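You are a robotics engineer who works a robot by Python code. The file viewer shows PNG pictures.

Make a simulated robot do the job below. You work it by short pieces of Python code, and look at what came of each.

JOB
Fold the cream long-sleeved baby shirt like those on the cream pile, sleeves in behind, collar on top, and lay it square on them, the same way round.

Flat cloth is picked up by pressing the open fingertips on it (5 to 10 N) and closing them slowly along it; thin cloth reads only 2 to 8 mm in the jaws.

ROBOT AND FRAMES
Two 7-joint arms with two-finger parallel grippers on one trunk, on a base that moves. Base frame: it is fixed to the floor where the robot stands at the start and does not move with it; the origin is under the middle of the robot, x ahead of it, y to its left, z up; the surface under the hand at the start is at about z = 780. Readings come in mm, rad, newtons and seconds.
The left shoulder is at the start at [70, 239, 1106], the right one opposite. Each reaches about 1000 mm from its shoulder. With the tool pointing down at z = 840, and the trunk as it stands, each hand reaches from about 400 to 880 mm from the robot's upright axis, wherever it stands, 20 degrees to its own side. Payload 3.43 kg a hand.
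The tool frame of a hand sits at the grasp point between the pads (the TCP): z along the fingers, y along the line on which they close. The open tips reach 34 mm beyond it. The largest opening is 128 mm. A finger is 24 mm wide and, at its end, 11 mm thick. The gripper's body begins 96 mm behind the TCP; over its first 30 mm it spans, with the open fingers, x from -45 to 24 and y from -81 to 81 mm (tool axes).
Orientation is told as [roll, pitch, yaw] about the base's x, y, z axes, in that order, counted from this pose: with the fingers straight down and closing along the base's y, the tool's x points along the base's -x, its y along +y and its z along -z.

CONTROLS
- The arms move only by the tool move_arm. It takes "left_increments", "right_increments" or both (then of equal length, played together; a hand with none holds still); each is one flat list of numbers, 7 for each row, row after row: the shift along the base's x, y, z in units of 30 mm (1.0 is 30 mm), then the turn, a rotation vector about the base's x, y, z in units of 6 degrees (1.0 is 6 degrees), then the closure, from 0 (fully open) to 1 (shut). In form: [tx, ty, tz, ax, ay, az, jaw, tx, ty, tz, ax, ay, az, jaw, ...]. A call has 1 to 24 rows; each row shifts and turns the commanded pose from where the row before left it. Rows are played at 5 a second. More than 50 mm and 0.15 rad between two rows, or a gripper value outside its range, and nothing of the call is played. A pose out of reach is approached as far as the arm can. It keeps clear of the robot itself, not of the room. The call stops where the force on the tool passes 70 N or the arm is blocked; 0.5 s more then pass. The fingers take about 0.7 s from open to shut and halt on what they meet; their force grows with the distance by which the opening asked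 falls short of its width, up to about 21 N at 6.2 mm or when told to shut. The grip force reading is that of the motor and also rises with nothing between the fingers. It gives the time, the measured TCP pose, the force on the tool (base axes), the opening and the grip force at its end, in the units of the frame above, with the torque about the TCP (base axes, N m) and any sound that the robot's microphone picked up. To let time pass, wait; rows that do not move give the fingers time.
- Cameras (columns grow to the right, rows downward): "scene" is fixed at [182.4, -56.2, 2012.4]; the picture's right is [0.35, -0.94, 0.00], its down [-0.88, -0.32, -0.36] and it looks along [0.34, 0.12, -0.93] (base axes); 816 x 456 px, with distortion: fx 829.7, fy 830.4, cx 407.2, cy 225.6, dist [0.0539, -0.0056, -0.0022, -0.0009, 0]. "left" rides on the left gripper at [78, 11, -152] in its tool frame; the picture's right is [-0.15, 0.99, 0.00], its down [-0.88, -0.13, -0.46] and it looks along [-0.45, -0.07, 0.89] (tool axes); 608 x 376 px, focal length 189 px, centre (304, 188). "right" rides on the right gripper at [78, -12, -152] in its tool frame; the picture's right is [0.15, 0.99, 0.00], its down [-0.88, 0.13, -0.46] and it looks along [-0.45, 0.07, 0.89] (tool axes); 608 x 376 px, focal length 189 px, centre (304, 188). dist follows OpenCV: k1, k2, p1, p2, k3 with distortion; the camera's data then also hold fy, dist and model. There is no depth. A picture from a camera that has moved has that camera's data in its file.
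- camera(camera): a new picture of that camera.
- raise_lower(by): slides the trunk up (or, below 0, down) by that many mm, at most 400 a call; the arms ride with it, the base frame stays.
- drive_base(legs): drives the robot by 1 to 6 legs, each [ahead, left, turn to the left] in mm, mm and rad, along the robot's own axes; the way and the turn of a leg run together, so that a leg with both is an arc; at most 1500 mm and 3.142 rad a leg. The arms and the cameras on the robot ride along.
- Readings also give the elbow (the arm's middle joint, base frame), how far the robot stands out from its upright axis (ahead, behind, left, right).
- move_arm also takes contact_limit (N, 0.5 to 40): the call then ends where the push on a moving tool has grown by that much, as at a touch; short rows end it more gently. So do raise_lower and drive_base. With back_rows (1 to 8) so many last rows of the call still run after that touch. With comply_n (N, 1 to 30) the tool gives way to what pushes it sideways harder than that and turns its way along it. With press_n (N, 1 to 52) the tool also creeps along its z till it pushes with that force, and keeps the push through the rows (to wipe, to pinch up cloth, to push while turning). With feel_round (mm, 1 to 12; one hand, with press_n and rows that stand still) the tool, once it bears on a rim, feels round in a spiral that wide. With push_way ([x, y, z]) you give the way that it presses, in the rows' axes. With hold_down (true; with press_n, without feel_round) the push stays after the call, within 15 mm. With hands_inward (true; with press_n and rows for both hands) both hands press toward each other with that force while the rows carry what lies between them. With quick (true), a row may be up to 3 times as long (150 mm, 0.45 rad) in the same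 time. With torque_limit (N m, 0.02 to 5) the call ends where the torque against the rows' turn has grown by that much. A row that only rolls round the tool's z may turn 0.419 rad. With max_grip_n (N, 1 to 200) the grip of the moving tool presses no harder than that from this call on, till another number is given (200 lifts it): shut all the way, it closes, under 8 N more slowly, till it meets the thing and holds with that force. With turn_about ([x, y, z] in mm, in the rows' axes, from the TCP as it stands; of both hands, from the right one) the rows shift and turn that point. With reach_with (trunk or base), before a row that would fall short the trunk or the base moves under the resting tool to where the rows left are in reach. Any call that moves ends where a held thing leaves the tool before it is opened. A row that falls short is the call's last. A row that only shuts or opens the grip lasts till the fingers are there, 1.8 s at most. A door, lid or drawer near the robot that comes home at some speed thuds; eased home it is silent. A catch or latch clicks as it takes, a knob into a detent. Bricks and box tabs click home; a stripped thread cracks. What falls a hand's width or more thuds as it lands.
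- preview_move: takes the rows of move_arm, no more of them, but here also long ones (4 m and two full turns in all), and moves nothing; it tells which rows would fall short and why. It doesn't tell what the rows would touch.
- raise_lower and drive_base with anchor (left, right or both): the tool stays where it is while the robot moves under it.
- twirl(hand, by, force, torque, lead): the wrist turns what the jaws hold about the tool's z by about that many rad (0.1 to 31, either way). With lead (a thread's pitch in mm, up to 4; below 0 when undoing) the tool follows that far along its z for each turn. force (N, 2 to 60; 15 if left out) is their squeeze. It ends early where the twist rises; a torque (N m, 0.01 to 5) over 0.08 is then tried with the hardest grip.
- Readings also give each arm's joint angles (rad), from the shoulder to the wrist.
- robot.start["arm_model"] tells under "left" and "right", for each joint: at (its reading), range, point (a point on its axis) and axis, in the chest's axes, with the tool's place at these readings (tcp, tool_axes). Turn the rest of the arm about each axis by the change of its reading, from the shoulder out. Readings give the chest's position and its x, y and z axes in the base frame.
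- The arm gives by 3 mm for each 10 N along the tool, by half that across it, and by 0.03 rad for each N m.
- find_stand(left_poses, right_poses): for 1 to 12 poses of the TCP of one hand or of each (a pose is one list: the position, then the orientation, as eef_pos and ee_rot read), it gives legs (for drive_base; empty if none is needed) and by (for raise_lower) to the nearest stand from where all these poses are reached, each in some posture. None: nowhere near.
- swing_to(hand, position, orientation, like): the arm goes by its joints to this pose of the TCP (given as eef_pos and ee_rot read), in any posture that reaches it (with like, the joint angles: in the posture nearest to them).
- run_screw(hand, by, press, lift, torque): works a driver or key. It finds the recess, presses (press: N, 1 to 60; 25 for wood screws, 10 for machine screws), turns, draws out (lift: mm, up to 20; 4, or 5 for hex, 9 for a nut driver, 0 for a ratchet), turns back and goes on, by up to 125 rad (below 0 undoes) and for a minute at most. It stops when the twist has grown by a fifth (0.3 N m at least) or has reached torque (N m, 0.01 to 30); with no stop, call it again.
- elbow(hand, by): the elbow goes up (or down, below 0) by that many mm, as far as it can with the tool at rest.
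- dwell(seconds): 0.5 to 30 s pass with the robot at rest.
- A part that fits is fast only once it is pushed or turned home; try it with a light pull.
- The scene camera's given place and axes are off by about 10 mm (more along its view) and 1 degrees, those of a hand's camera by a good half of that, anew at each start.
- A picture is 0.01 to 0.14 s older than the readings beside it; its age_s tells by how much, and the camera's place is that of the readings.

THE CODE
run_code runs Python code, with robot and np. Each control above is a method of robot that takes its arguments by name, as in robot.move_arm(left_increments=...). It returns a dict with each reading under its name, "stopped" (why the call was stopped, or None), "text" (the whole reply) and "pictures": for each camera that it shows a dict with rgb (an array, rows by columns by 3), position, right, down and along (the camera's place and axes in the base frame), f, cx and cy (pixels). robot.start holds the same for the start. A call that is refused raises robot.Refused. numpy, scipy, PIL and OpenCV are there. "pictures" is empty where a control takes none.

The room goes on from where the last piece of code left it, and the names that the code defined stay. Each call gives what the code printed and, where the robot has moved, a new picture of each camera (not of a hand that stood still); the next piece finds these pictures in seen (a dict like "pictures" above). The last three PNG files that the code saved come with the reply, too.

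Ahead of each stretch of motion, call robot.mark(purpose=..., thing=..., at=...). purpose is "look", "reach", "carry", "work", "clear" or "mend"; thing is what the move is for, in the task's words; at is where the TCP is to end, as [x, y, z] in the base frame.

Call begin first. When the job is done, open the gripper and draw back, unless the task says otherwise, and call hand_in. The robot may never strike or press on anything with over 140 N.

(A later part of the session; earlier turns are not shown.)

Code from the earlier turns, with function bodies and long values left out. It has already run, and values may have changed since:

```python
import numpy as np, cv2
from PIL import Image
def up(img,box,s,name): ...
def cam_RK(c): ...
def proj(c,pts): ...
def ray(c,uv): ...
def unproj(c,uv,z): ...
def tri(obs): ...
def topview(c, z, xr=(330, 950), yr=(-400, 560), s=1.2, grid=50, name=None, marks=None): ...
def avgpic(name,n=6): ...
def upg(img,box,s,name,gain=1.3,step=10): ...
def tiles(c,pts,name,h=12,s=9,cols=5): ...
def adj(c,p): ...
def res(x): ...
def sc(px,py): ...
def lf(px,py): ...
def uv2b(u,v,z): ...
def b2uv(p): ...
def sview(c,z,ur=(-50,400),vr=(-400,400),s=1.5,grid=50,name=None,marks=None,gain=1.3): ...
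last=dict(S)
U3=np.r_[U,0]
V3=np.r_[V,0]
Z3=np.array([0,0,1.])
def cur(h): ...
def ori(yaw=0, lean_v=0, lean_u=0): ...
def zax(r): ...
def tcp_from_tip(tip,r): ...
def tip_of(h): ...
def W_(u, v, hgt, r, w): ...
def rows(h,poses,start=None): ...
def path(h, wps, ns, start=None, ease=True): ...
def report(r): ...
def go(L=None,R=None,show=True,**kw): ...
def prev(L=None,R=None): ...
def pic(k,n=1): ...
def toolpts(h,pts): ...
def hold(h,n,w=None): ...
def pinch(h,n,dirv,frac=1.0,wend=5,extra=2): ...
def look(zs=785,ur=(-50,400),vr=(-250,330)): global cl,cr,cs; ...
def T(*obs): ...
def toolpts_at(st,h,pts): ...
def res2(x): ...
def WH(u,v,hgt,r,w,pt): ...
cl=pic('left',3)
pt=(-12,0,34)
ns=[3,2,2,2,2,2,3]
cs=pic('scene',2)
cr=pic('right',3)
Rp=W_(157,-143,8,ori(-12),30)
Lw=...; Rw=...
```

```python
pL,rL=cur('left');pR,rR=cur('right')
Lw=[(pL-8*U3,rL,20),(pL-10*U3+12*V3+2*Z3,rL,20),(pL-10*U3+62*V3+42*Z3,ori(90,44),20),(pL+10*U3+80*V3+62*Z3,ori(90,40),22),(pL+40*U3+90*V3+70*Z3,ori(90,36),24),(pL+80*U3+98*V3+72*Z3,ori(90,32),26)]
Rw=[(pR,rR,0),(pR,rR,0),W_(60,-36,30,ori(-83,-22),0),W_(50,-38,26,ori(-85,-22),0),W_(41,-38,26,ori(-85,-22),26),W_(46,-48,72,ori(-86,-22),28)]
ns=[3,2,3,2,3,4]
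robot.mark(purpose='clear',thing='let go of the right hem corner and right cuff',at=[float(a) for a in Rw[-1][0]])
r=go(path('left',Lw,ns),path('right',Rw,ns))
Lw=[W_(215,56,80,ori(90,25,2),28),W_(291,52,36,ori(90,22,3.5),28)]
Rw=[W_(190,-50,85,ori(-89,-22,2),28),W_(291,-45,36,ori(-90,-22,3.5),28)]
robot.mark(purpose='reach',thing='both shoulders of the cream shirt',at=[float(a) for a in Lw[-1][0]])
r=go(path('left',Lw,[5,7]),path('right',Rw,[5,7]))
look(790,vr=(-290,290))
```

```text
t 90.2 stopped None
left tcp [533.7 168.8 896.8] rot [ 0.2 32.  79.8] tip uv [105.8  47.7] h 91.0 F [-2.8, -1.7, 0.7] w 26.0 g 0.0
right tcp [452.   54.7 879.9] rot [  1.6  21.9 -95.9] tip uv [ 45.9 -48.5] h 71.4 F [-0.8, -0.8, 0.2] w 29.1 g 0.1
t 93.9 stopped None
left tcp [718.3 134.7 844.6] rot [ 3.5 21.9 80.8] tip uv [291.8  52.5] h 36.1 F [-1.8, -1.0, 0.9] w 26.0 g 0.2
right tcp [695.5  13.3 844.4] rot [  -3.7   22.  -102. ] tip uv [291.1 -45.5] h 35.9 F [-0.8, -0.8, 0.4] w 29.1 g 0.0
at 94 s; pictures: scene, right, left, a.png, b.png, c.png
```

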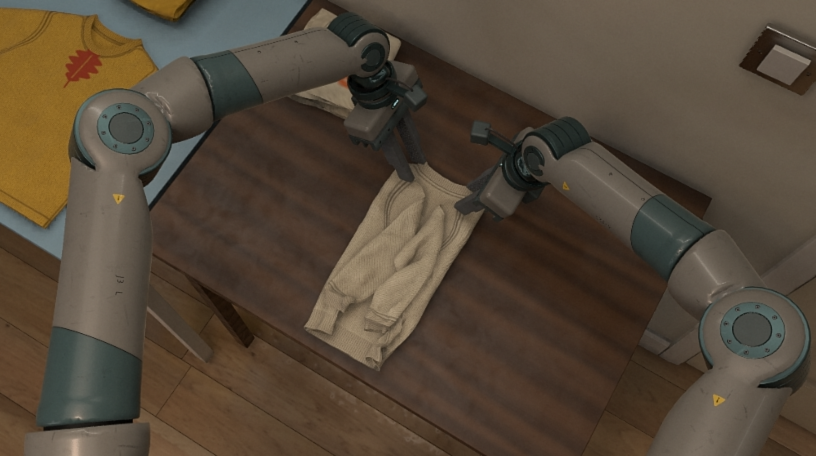

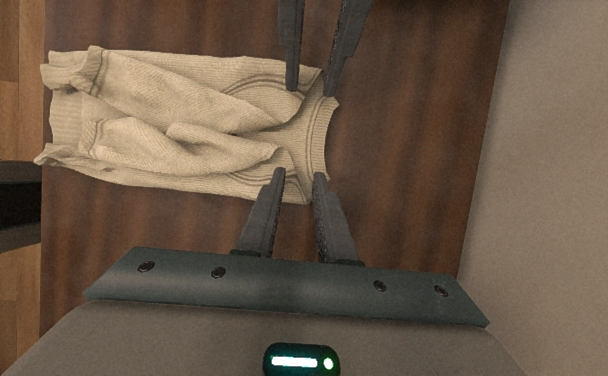

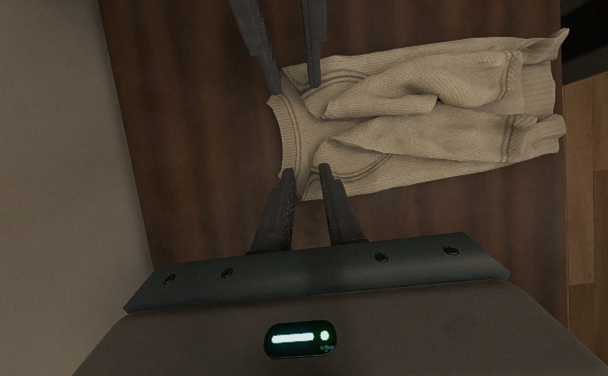

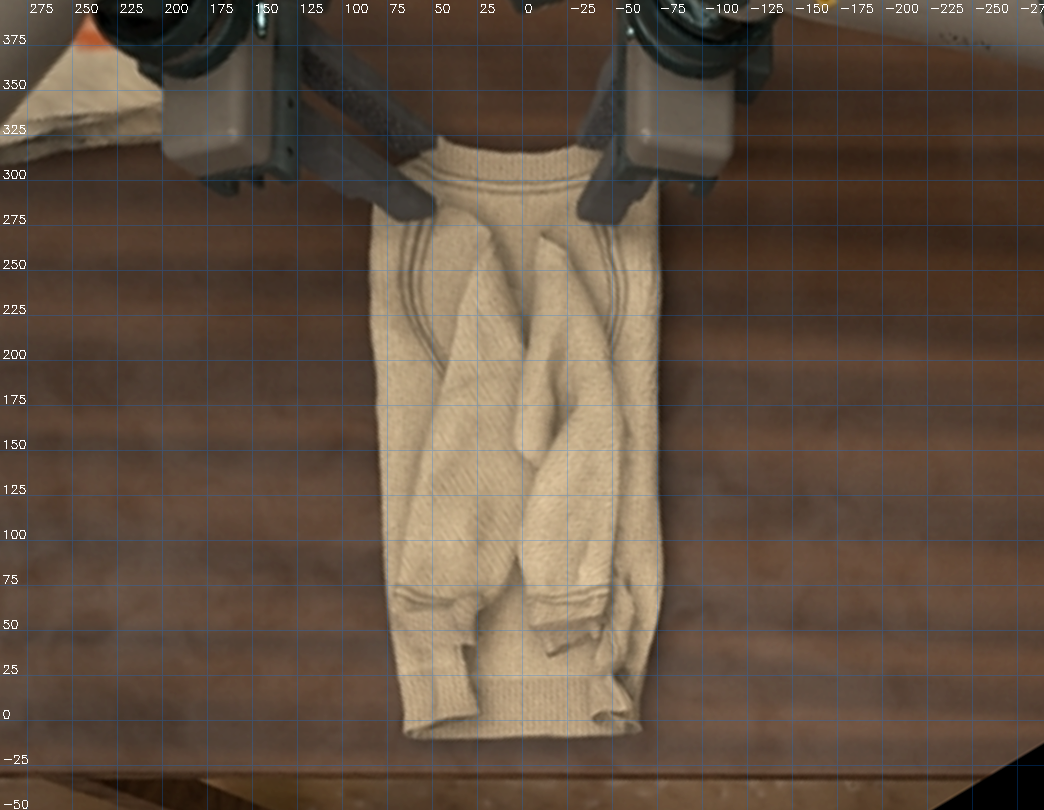

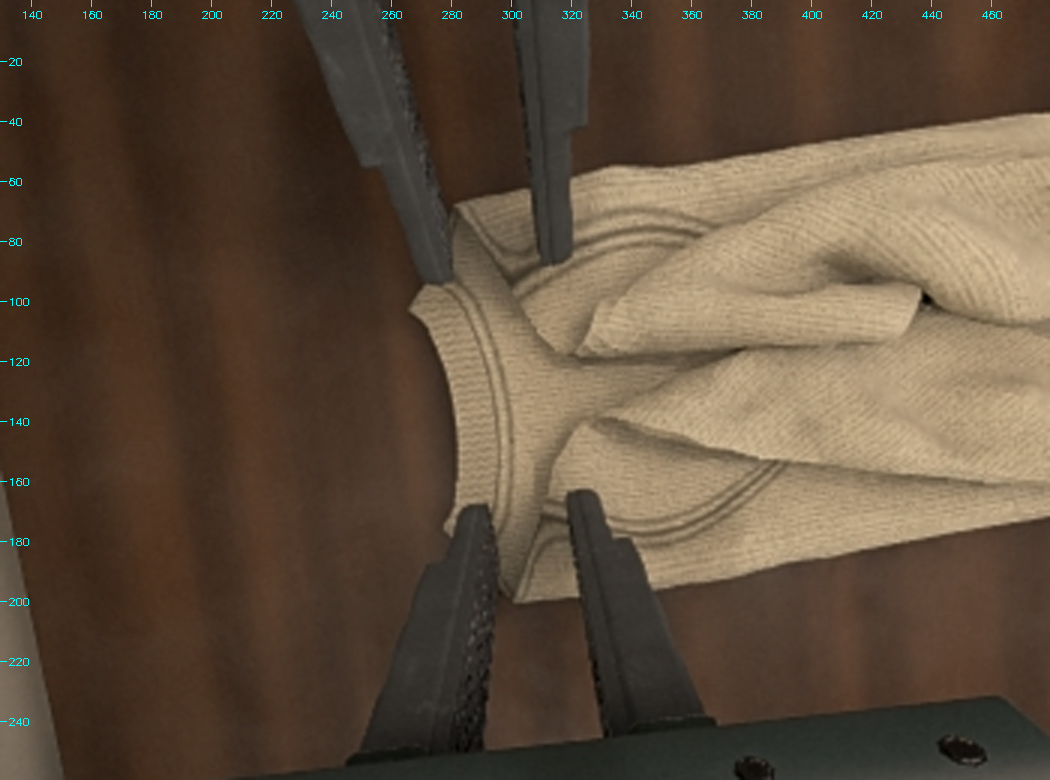

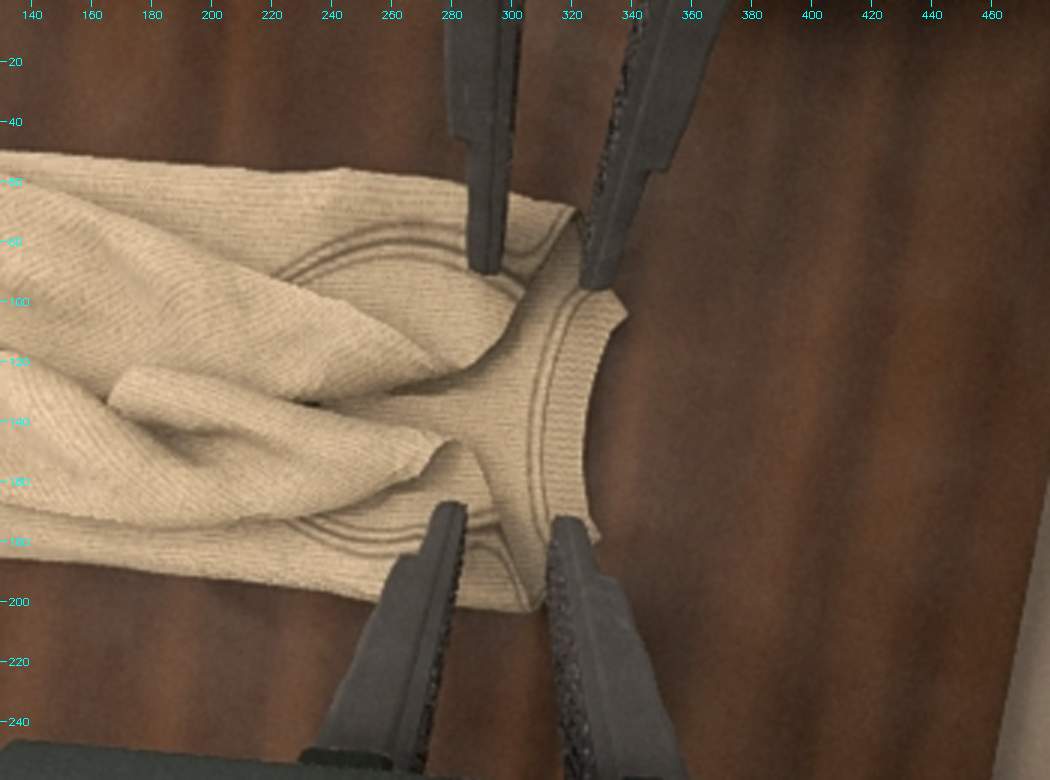

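```python
a=upg(cl['rgb'],(480,10,590,180),4,None,1.5,10);b=upg(cr['rgb'],(20,30,130,200),4,None,1.1,10);c=upg(cs['rgb'],(340,290,425,390),6,None,1.4,10)
c=cv2.copyMakeBorder(c,0,a.shape[0]-c.shape[0],0,0,cv2.BORDER_CONSTANT)
Image.fromarray(np.hstack([a,b,c])).save('a.png')
a=sview(cl,782,(250,340),(-90,100),5,10,gain=1.4);b=sview(cr,782,(250,340),(-90,100),5,10,gain=1.1)
Image.fromarray(np.vstack([a,b])).save('b.png')
```

```text
at 94 s; pictures: a.png, b.png
```

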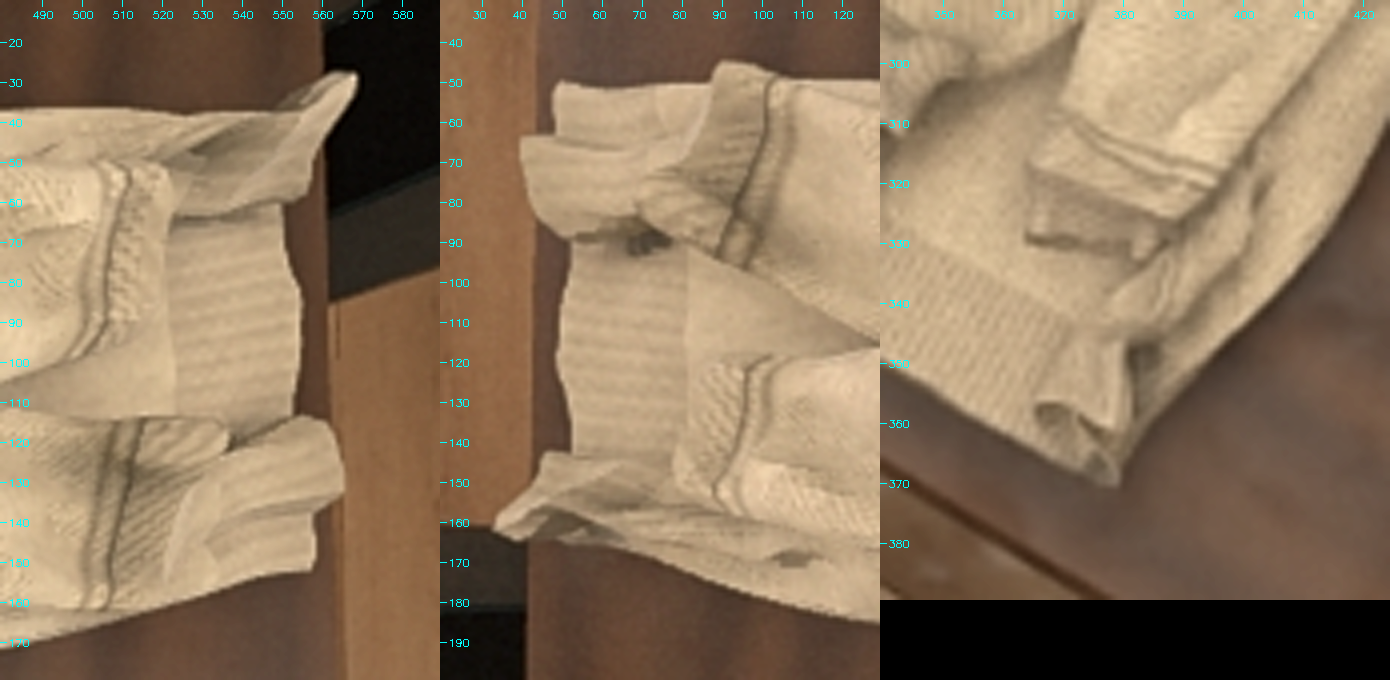

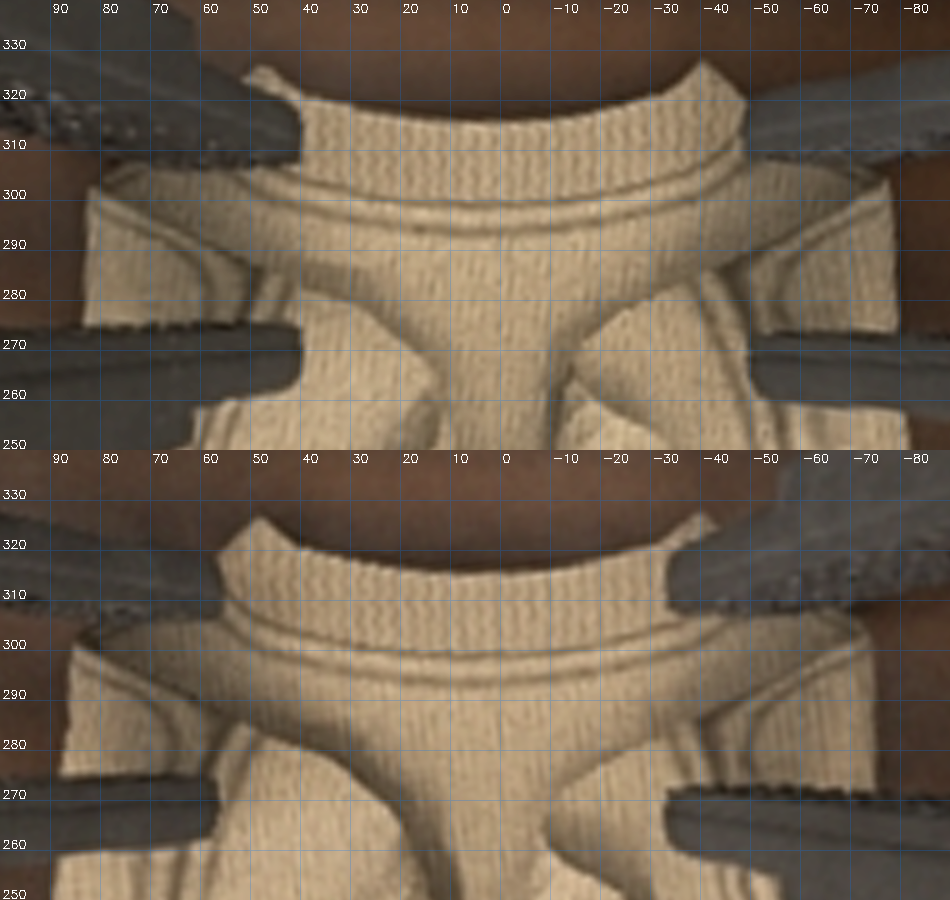

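```python
T((cl,(568.5,28)),(cr,(33.5,161.5)),(cs,(380,361)))
T((cl,(565,128)),(cr,(40,64)))
T((cl,(436,99)),(cr,(168,130)))
T((cl,(322,117)),(cr,(281,147)))
T((cl,(521,53)),(cr,(79,147)))
def hf(u,h,lu,w=0,dv=0): return W_(u,52+dv,h,ori(90,22,lu),w),W_(u,-45-dv,h,ori(-90,-22,lu),w)
HF=[hf(262,42,2),hf(228,84,-2),hf(190,113,-6),hf(150,124,-11),hf(112,110,-17),hf(76,80,-23),hf(56,54,-27),hf(49,40,-30)]
prev([a for a,b in HF]+[hf(0,40,-30,35)[0]],[b for a,b in HF]+[hf(0,40,-30,35)[1]])
```

```text
uv [  4.4 -61.1] h 30.1 err [0.4 1.6 1.3]
uv [20.7 39.4] h 37.8 err [0. 0.]
uv [146.6  -9.1] h 32.0 err [0.9 0.9]
uv [265.6 -11. ] h 18.8 err [0.7 0.7]
uv [ 68.4 -38. ] h 43.3 err [0.2 0.2]
left hand would fall short: row 9 (row 9: joint 4 at its end (1 is at the shoulder); short by 49.0 mm and 0.0 rad; the last pose is in reach with the trunk moved by 150.0 mm; with reach_with the robot looks for a place from which the rows are in reach)
at 94 s; pictures: scene
```

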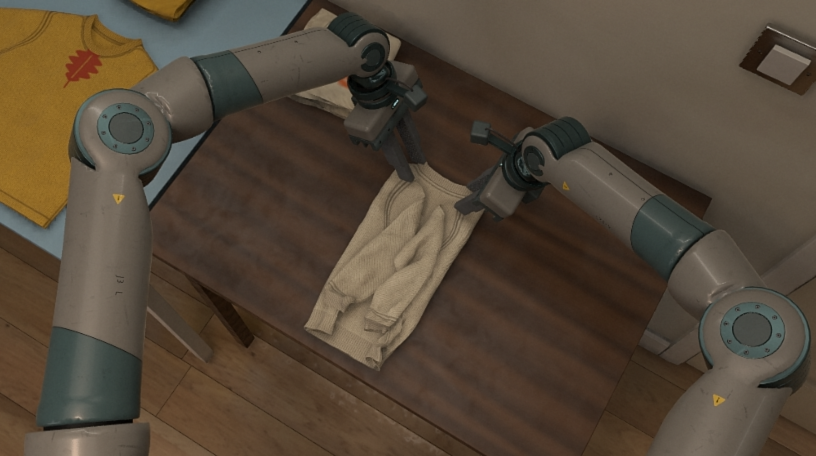

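```python
Lp=W_(292,52,14,ori(90,22,3.5),29.5); Rp=W_(292,-45,14,ori(-90,-22,3.5),29)
robot.mark(purpose='reach',thing='both shoulders of the cream shirt',at=[float(a) for a in Lp[0]])
r=go(path('left',[Lp],[4]),path('right',[Rp],[4]),show=False)
r=go(hold('left',5),hold('right',5),press_n=7)
r=go(pinch('left',6,-U3,frac=0.9),pinch('right',6,-U3,frac=0.9),press_n=7)
cs=pic('scene',2);cl=pic('left',3);cr=pic('right',3)
a=upg(cr['rgb'],(234,70,374,240),4,None,1.1,20);b=upg(cl['rgb'],(234,70,374,240),4,None,1.4,20)
Image.fromarray(np.hstack([a,b])).save('b.png')
sview(cs,785,(-50,400),(-200,200),2,25,name='a.png');
```

```text
t 96.3 stopped None
left tcp [718.1 132.2 818.2] rot [ 4.  22.2 81.5] tip uv [291.9  49.9] h 9.8 F [-1.5, 0.0, 7.3] w 29.1 g 0.0
right tcp [695.9  15.9 818.7] rot [  -3.6   22.1 -102. ] tip uv [291.1 -42.8] h 10.3 F [-0.3, -1.8, 3.7] w 29.1 g 0.1
t 102.9 stopped None
left tcp [707.6 132.8 818.7] rot [ 3.9 22.1 81.4] tip uv [281.5  48.6] h 10.3 F [0.7, -1.3, 7.8] w 3.7 g 5.6
right tcp [687.   18.5 818.9] rot [  -3.6   22.2 -101.6] tip uv [281.8 -41.8] h 10.5 F [0.6, -2.0, 6.4] w 3.4 g 4.2
at 103 s; pictures: scene, right, left, b.png, a.png
```

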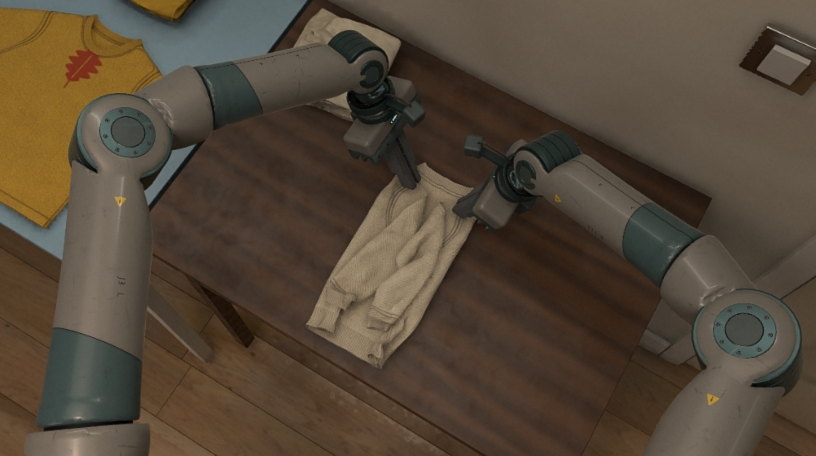

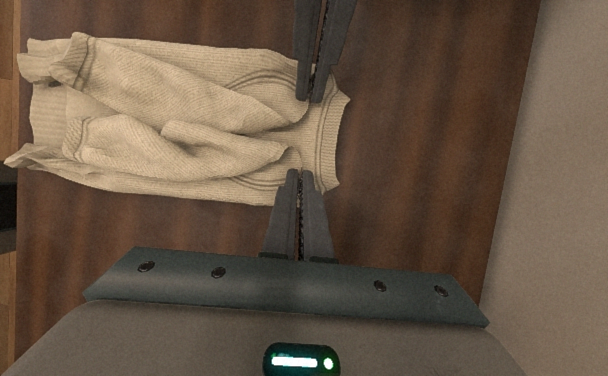

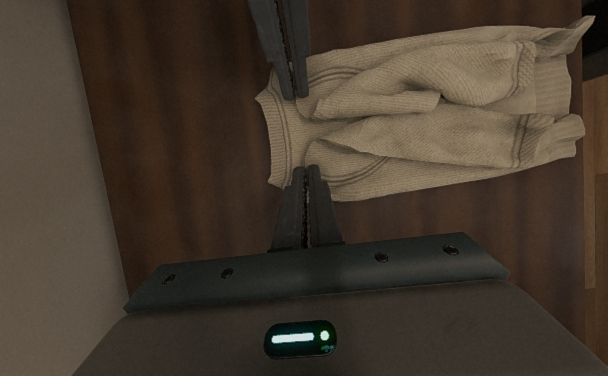

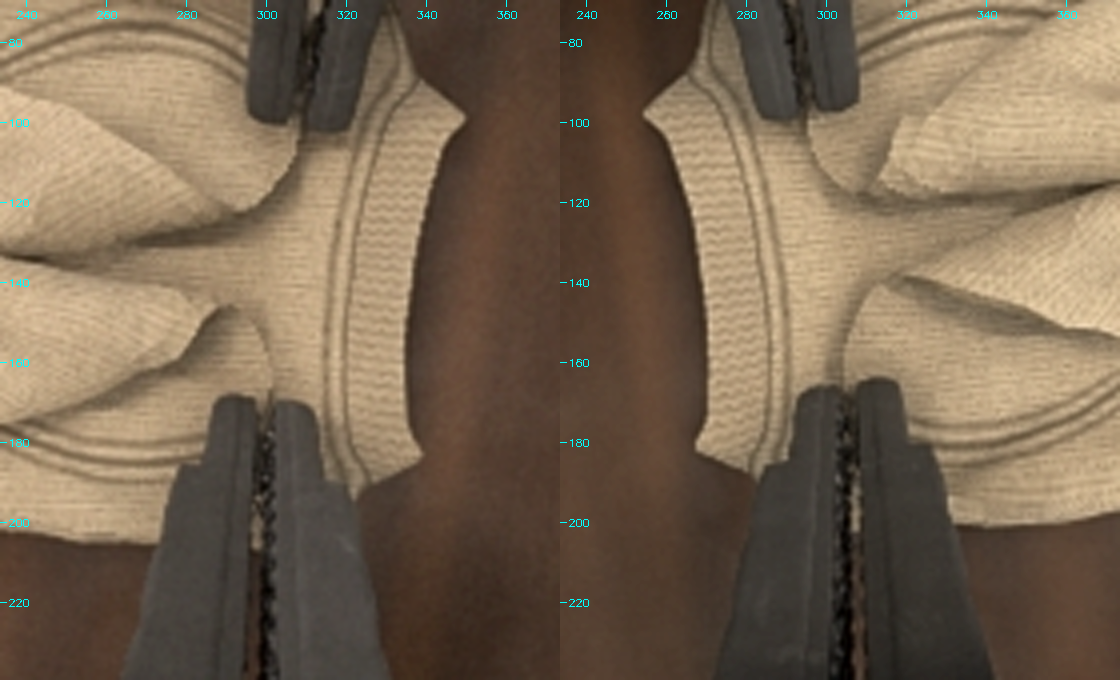

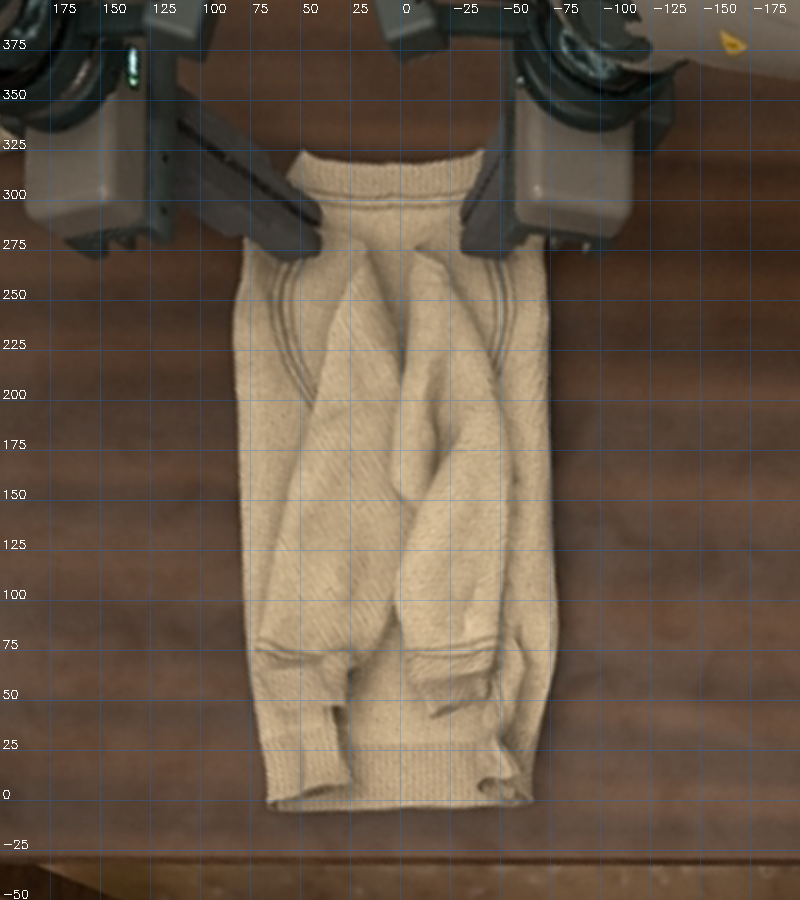

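```python
def hf(u,h,lu,w=0,dv=0): return W_(u,49+dv,h,ori(90,22,lu),w),W_(u,-42-dv,h,ori(-90,-22,lu),w)
HF=[hf(264,42,2),hf(231,84,-2),hf(194,113,-6)]
robot.mark(purpose='work',thing='fold the collar half of the cream shirt over the hem half',at=[float(a) for a in hf(52,40,-25)[0][0]])
r=go(path('left',[a for a,b in HF],[4,3,4]),path('right',[b for a,b in HF],[4,3,4]))
look(790,vr=(-290,290))
```

```text
t 106.4 stopped None
left tcp [615.1 150.2 917.4] rot [-6.  21.7 77.4] tip uv [192.3  49.3] h 109.0 F [-1.3, -1.4, -0.1] w 2.5 g 2.9
right tcp [594.9  35.1 917.4] rot [  6.   21.9 -98.3] tip uv [193.2 -42.2] h 109.0 F [-0.3, -1.5, 0.9] w 2.5 g 3.4
at 107 s; pictures: scene, right, left, a.png, b.png, c.png
```

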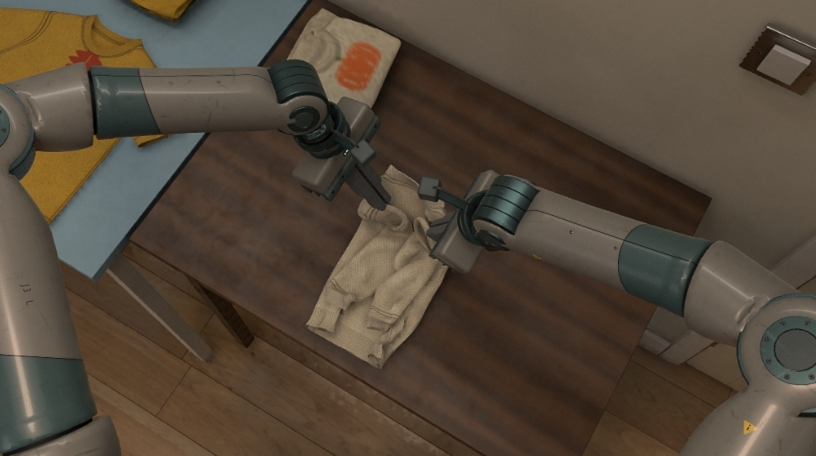

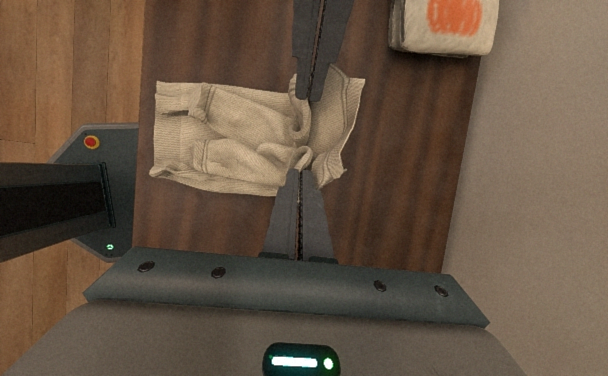

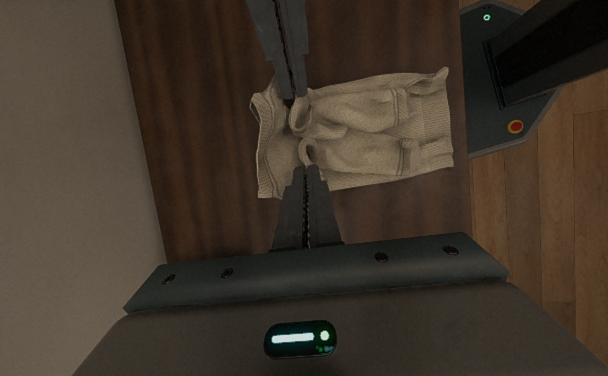

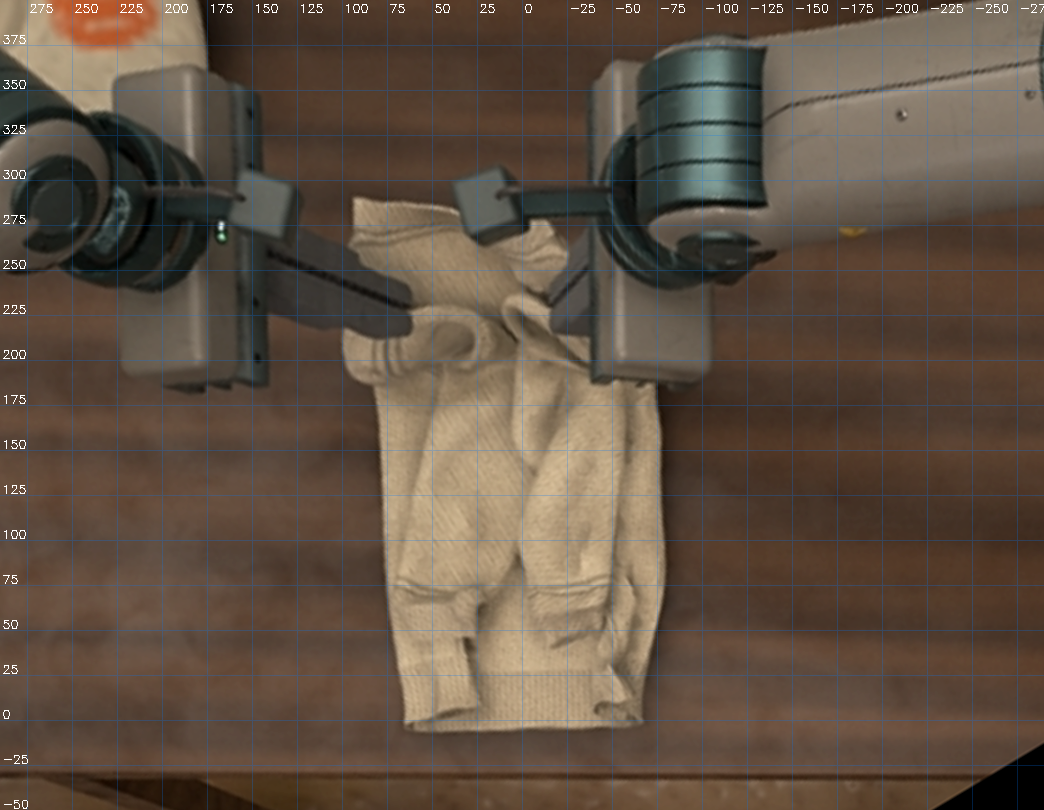

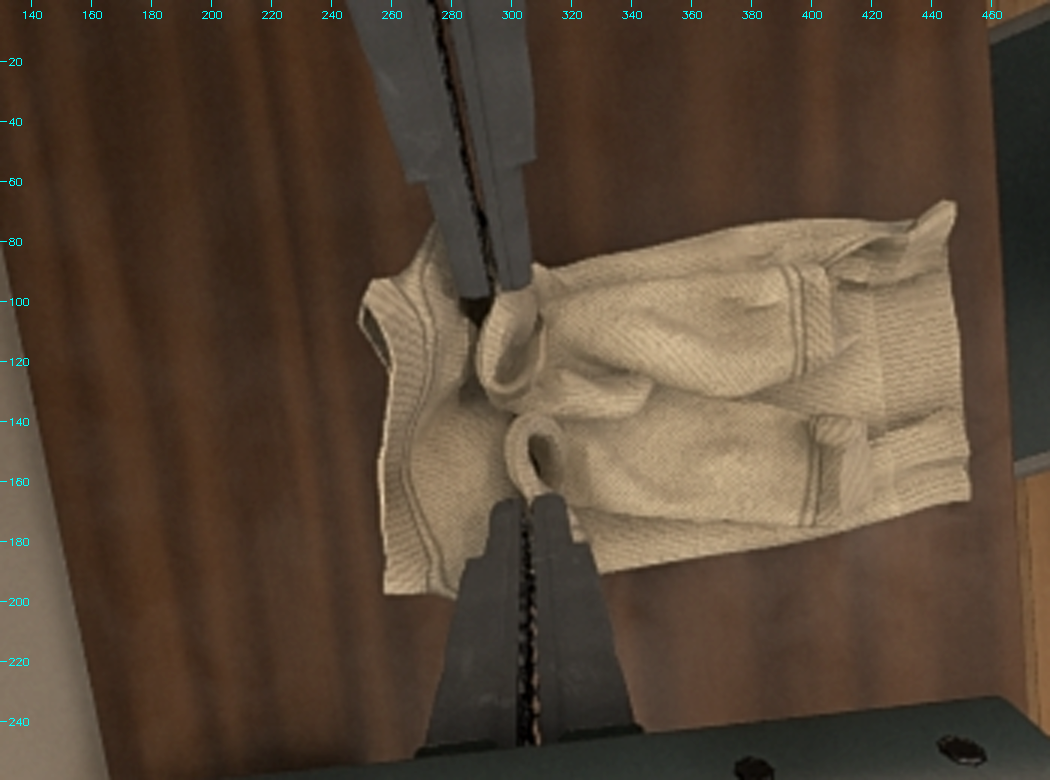

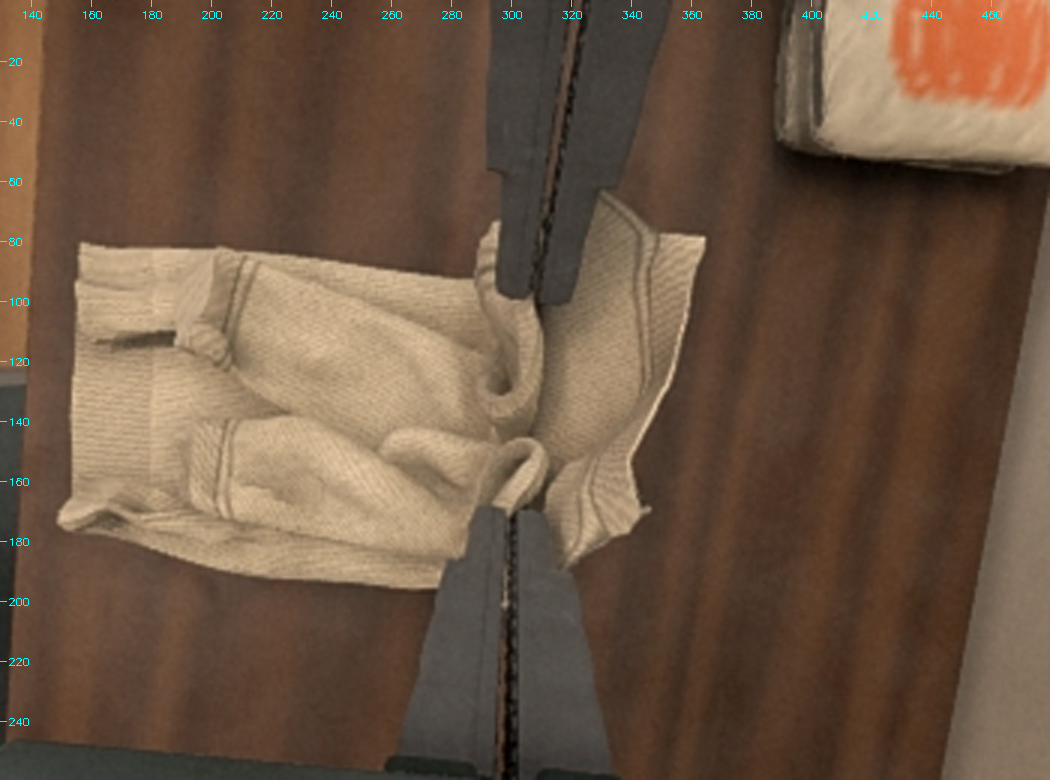

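```python
T((cl,(258,197.5)),(cr,(365,78.5)))
T((cl,(250,105)),(cr,(346,169)))
T((cl,(256.5,150)),(cr,(353,120)))
T((cl,(303,139)),(cr,(295,138)))
a=upg(cl['rgb'],(230,60,350,220),5,None,1.6,10);b=upg(cr['rgb'],(260,50,380,210),5,None,1.2,10)
Image.fromarray(np.hstack([a,b])).save('a.png')
upg(cs['rgb'],(335,150,475,290),6,'b.png',1.4,10);
```

```text
uv [243.1  64.3] h 124.6 err [0.2 0.2]
uv [232.7 -25. ] h 134.1 err [0.5 0.5]
uv [230.   18.4] h 141.6 err [0.4 0.4]
uv [189.5   5.5] h 86.0 err [3.8 3.8]
at 107 s; pictures: a.png, b.png
```

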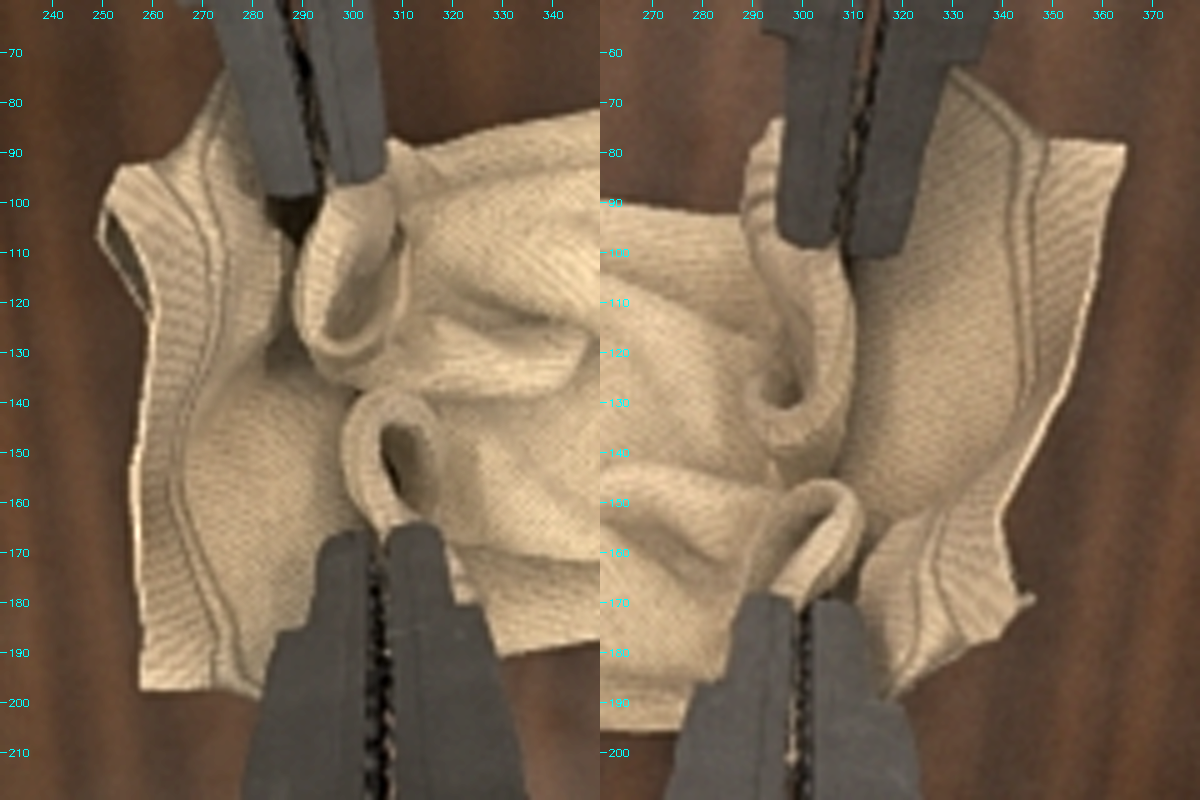

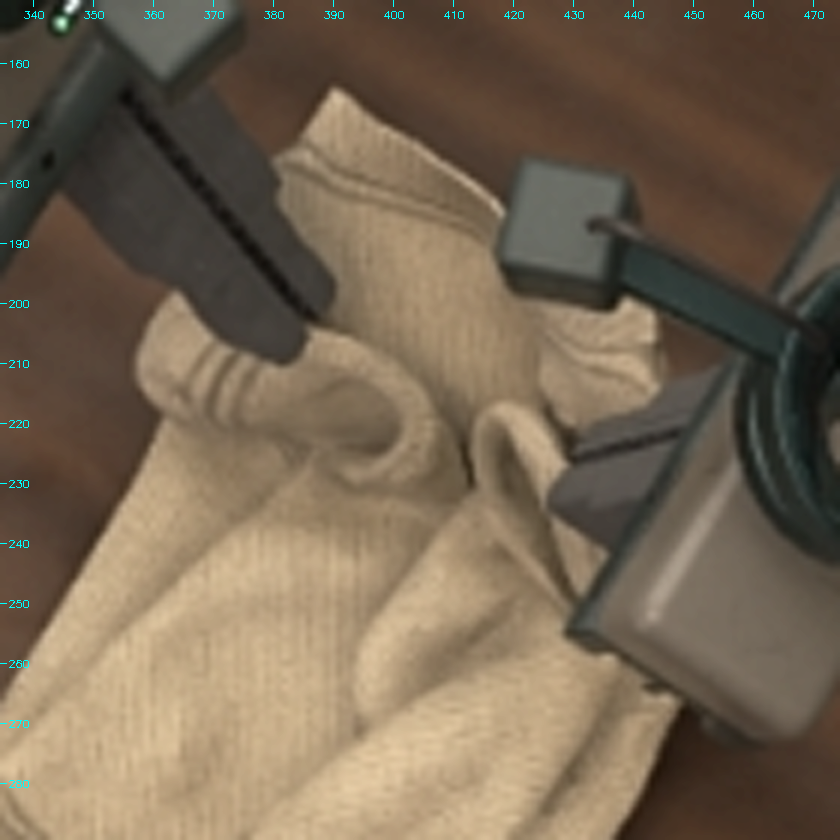

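```python
HF=[hf(152,118,-15,dv=2),hf(114,104,-25,dv=3),hf(80,78,-31,dv=4),hf(60,56,-31,dv=5)]
r=go(path('left',[a for a,b in HF],[3,3,3,3]),path('right',[b for a,b in HF],[3,3,3,3]))
look(805,vr=(-290,290))
```

```text
t 110.2 stopped None
left tcp [472.8 180.6 859.9] rot [-33.3  18.7  67.6] tip uv [60.2 53.6] h 56.0 F [-0.7, -2.0, -0.1] w 2.5 g 3.0
right tcp [449.6  57.  860.9] rot [ 32.8  18.5 -88.6] tip uv [ 59.3 -46.8] h 56.8 F [-0.7, -1.0, 1.1] w 2.5 g 3.1
at 110 s; pictures: scene, right, left, a.png, b.png, c.png
```

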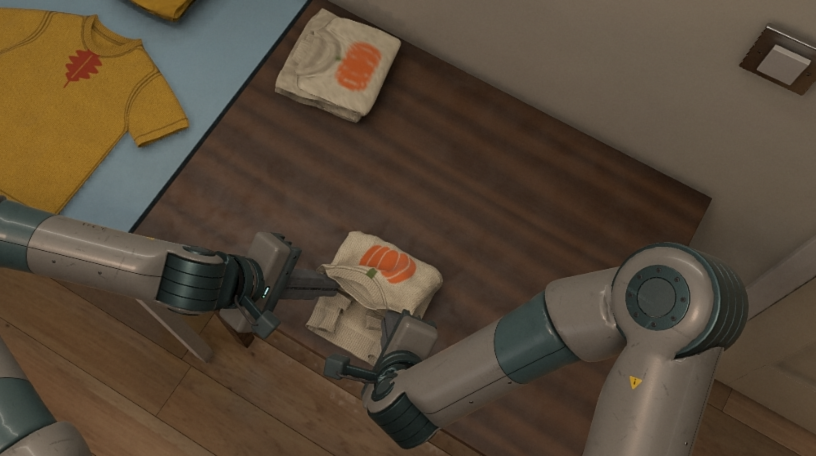

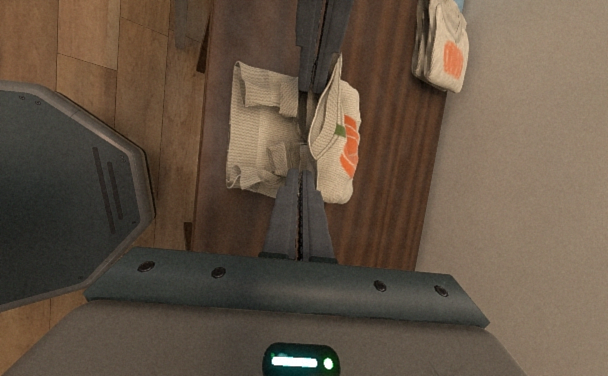

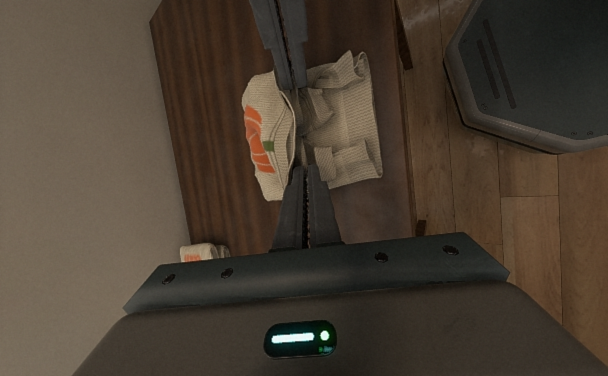

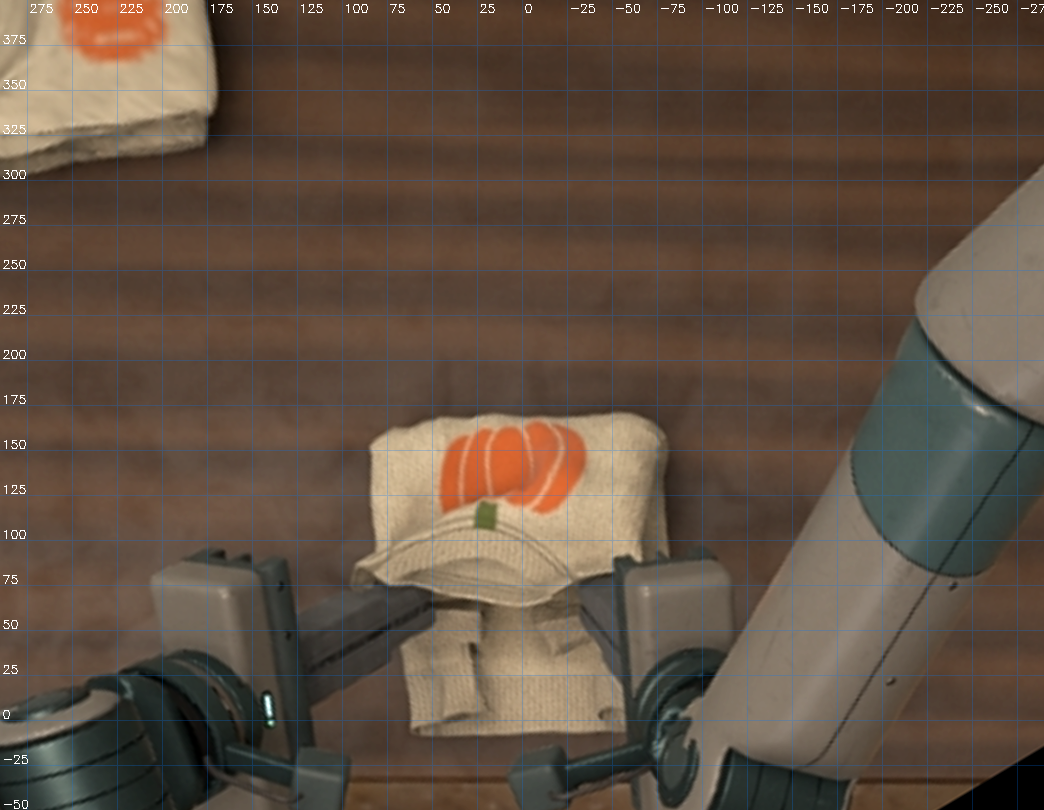

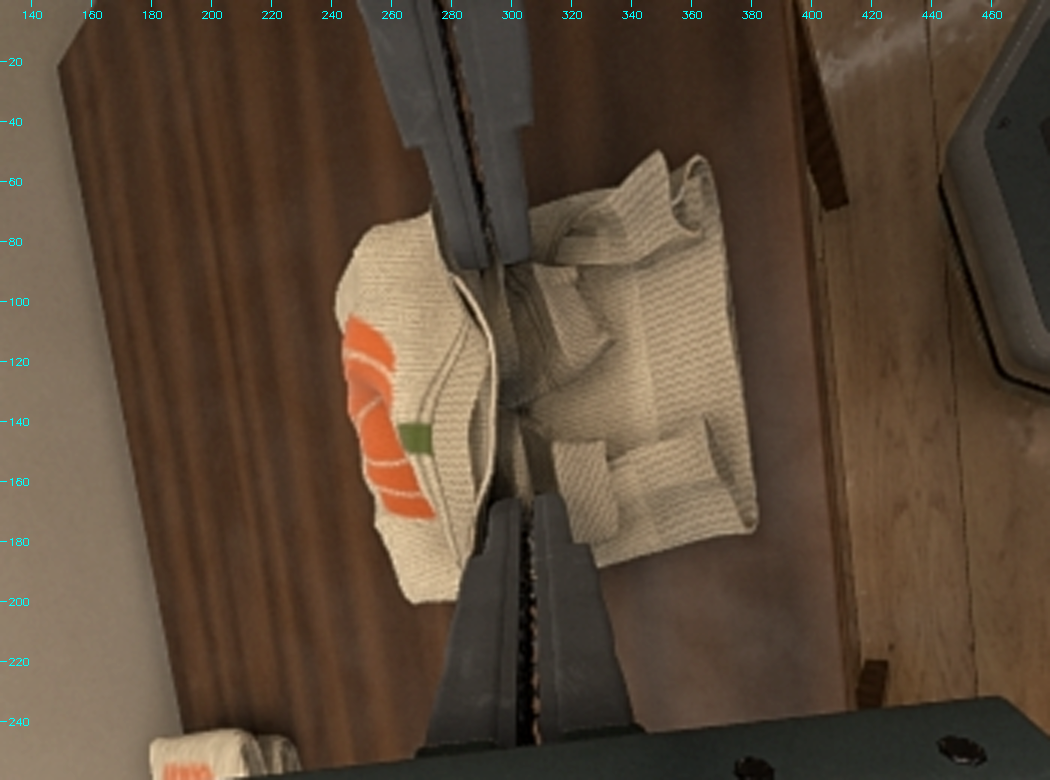

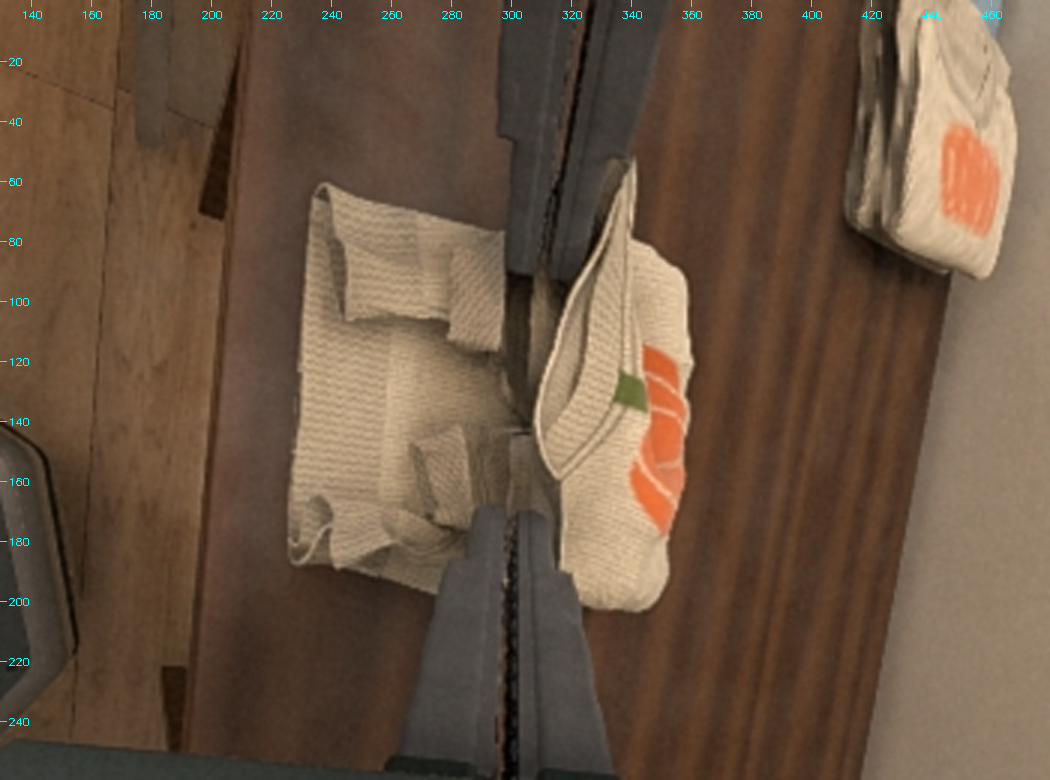

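```python
report(last)
cs=pic('scene',3);cl=pic('left',3);cr=pic('right',3)
T((cs,(372,272)),(cl,(268,145.5)),(cr,(340,129.5)))
T((cs,(324,265)),(cr,(340.5,52.5)))
T((cs,(384,309)),(cl,(281,92)),(cr,(316,158.5)))
T((cl,(248,106)),(cr,(350,177)))
upg(cs['rgb'],(290,215,460,375),6,'a.png',1.4,10)
a=upg(cl['rgb'],(230,40,390,220),4,None,1.6,10);b=upg(cr['rgb'],(215,40,375,220),4,None,1.2,10)
Image.fromarray(np.hstack([a,b])).save('b.png')
```

```text
t 110.2 stopped None
left tcp [472.8 180.6 859.9] rot [-33.3  18.7  67.6] tip uv [60.2 53.6] h 56.0 F [-0.7, -2.0, -0.1] w 2.5 g 3.0
right tcp [449.6  57.  860.9] rot [ 32.8  18.5 -88.6] tip uv [ 59.3 -46.8] h 56.8 F [-0.7, -1.0, 1.1] w 2.5 g 3.1
uv [105.2  13.9] h 59.7 err [1.7 1.8 2.7]
uv [73.6 76.7] h 79.1 err [1.9 1.9]
uv [ 63.3 -28.8] h 74.8 err [5.  1.7 6.3]
uv [119.9 -36. ] h 68.8 err [1.1 1.1]
at 110 s; pictures: a.png, b.png
```

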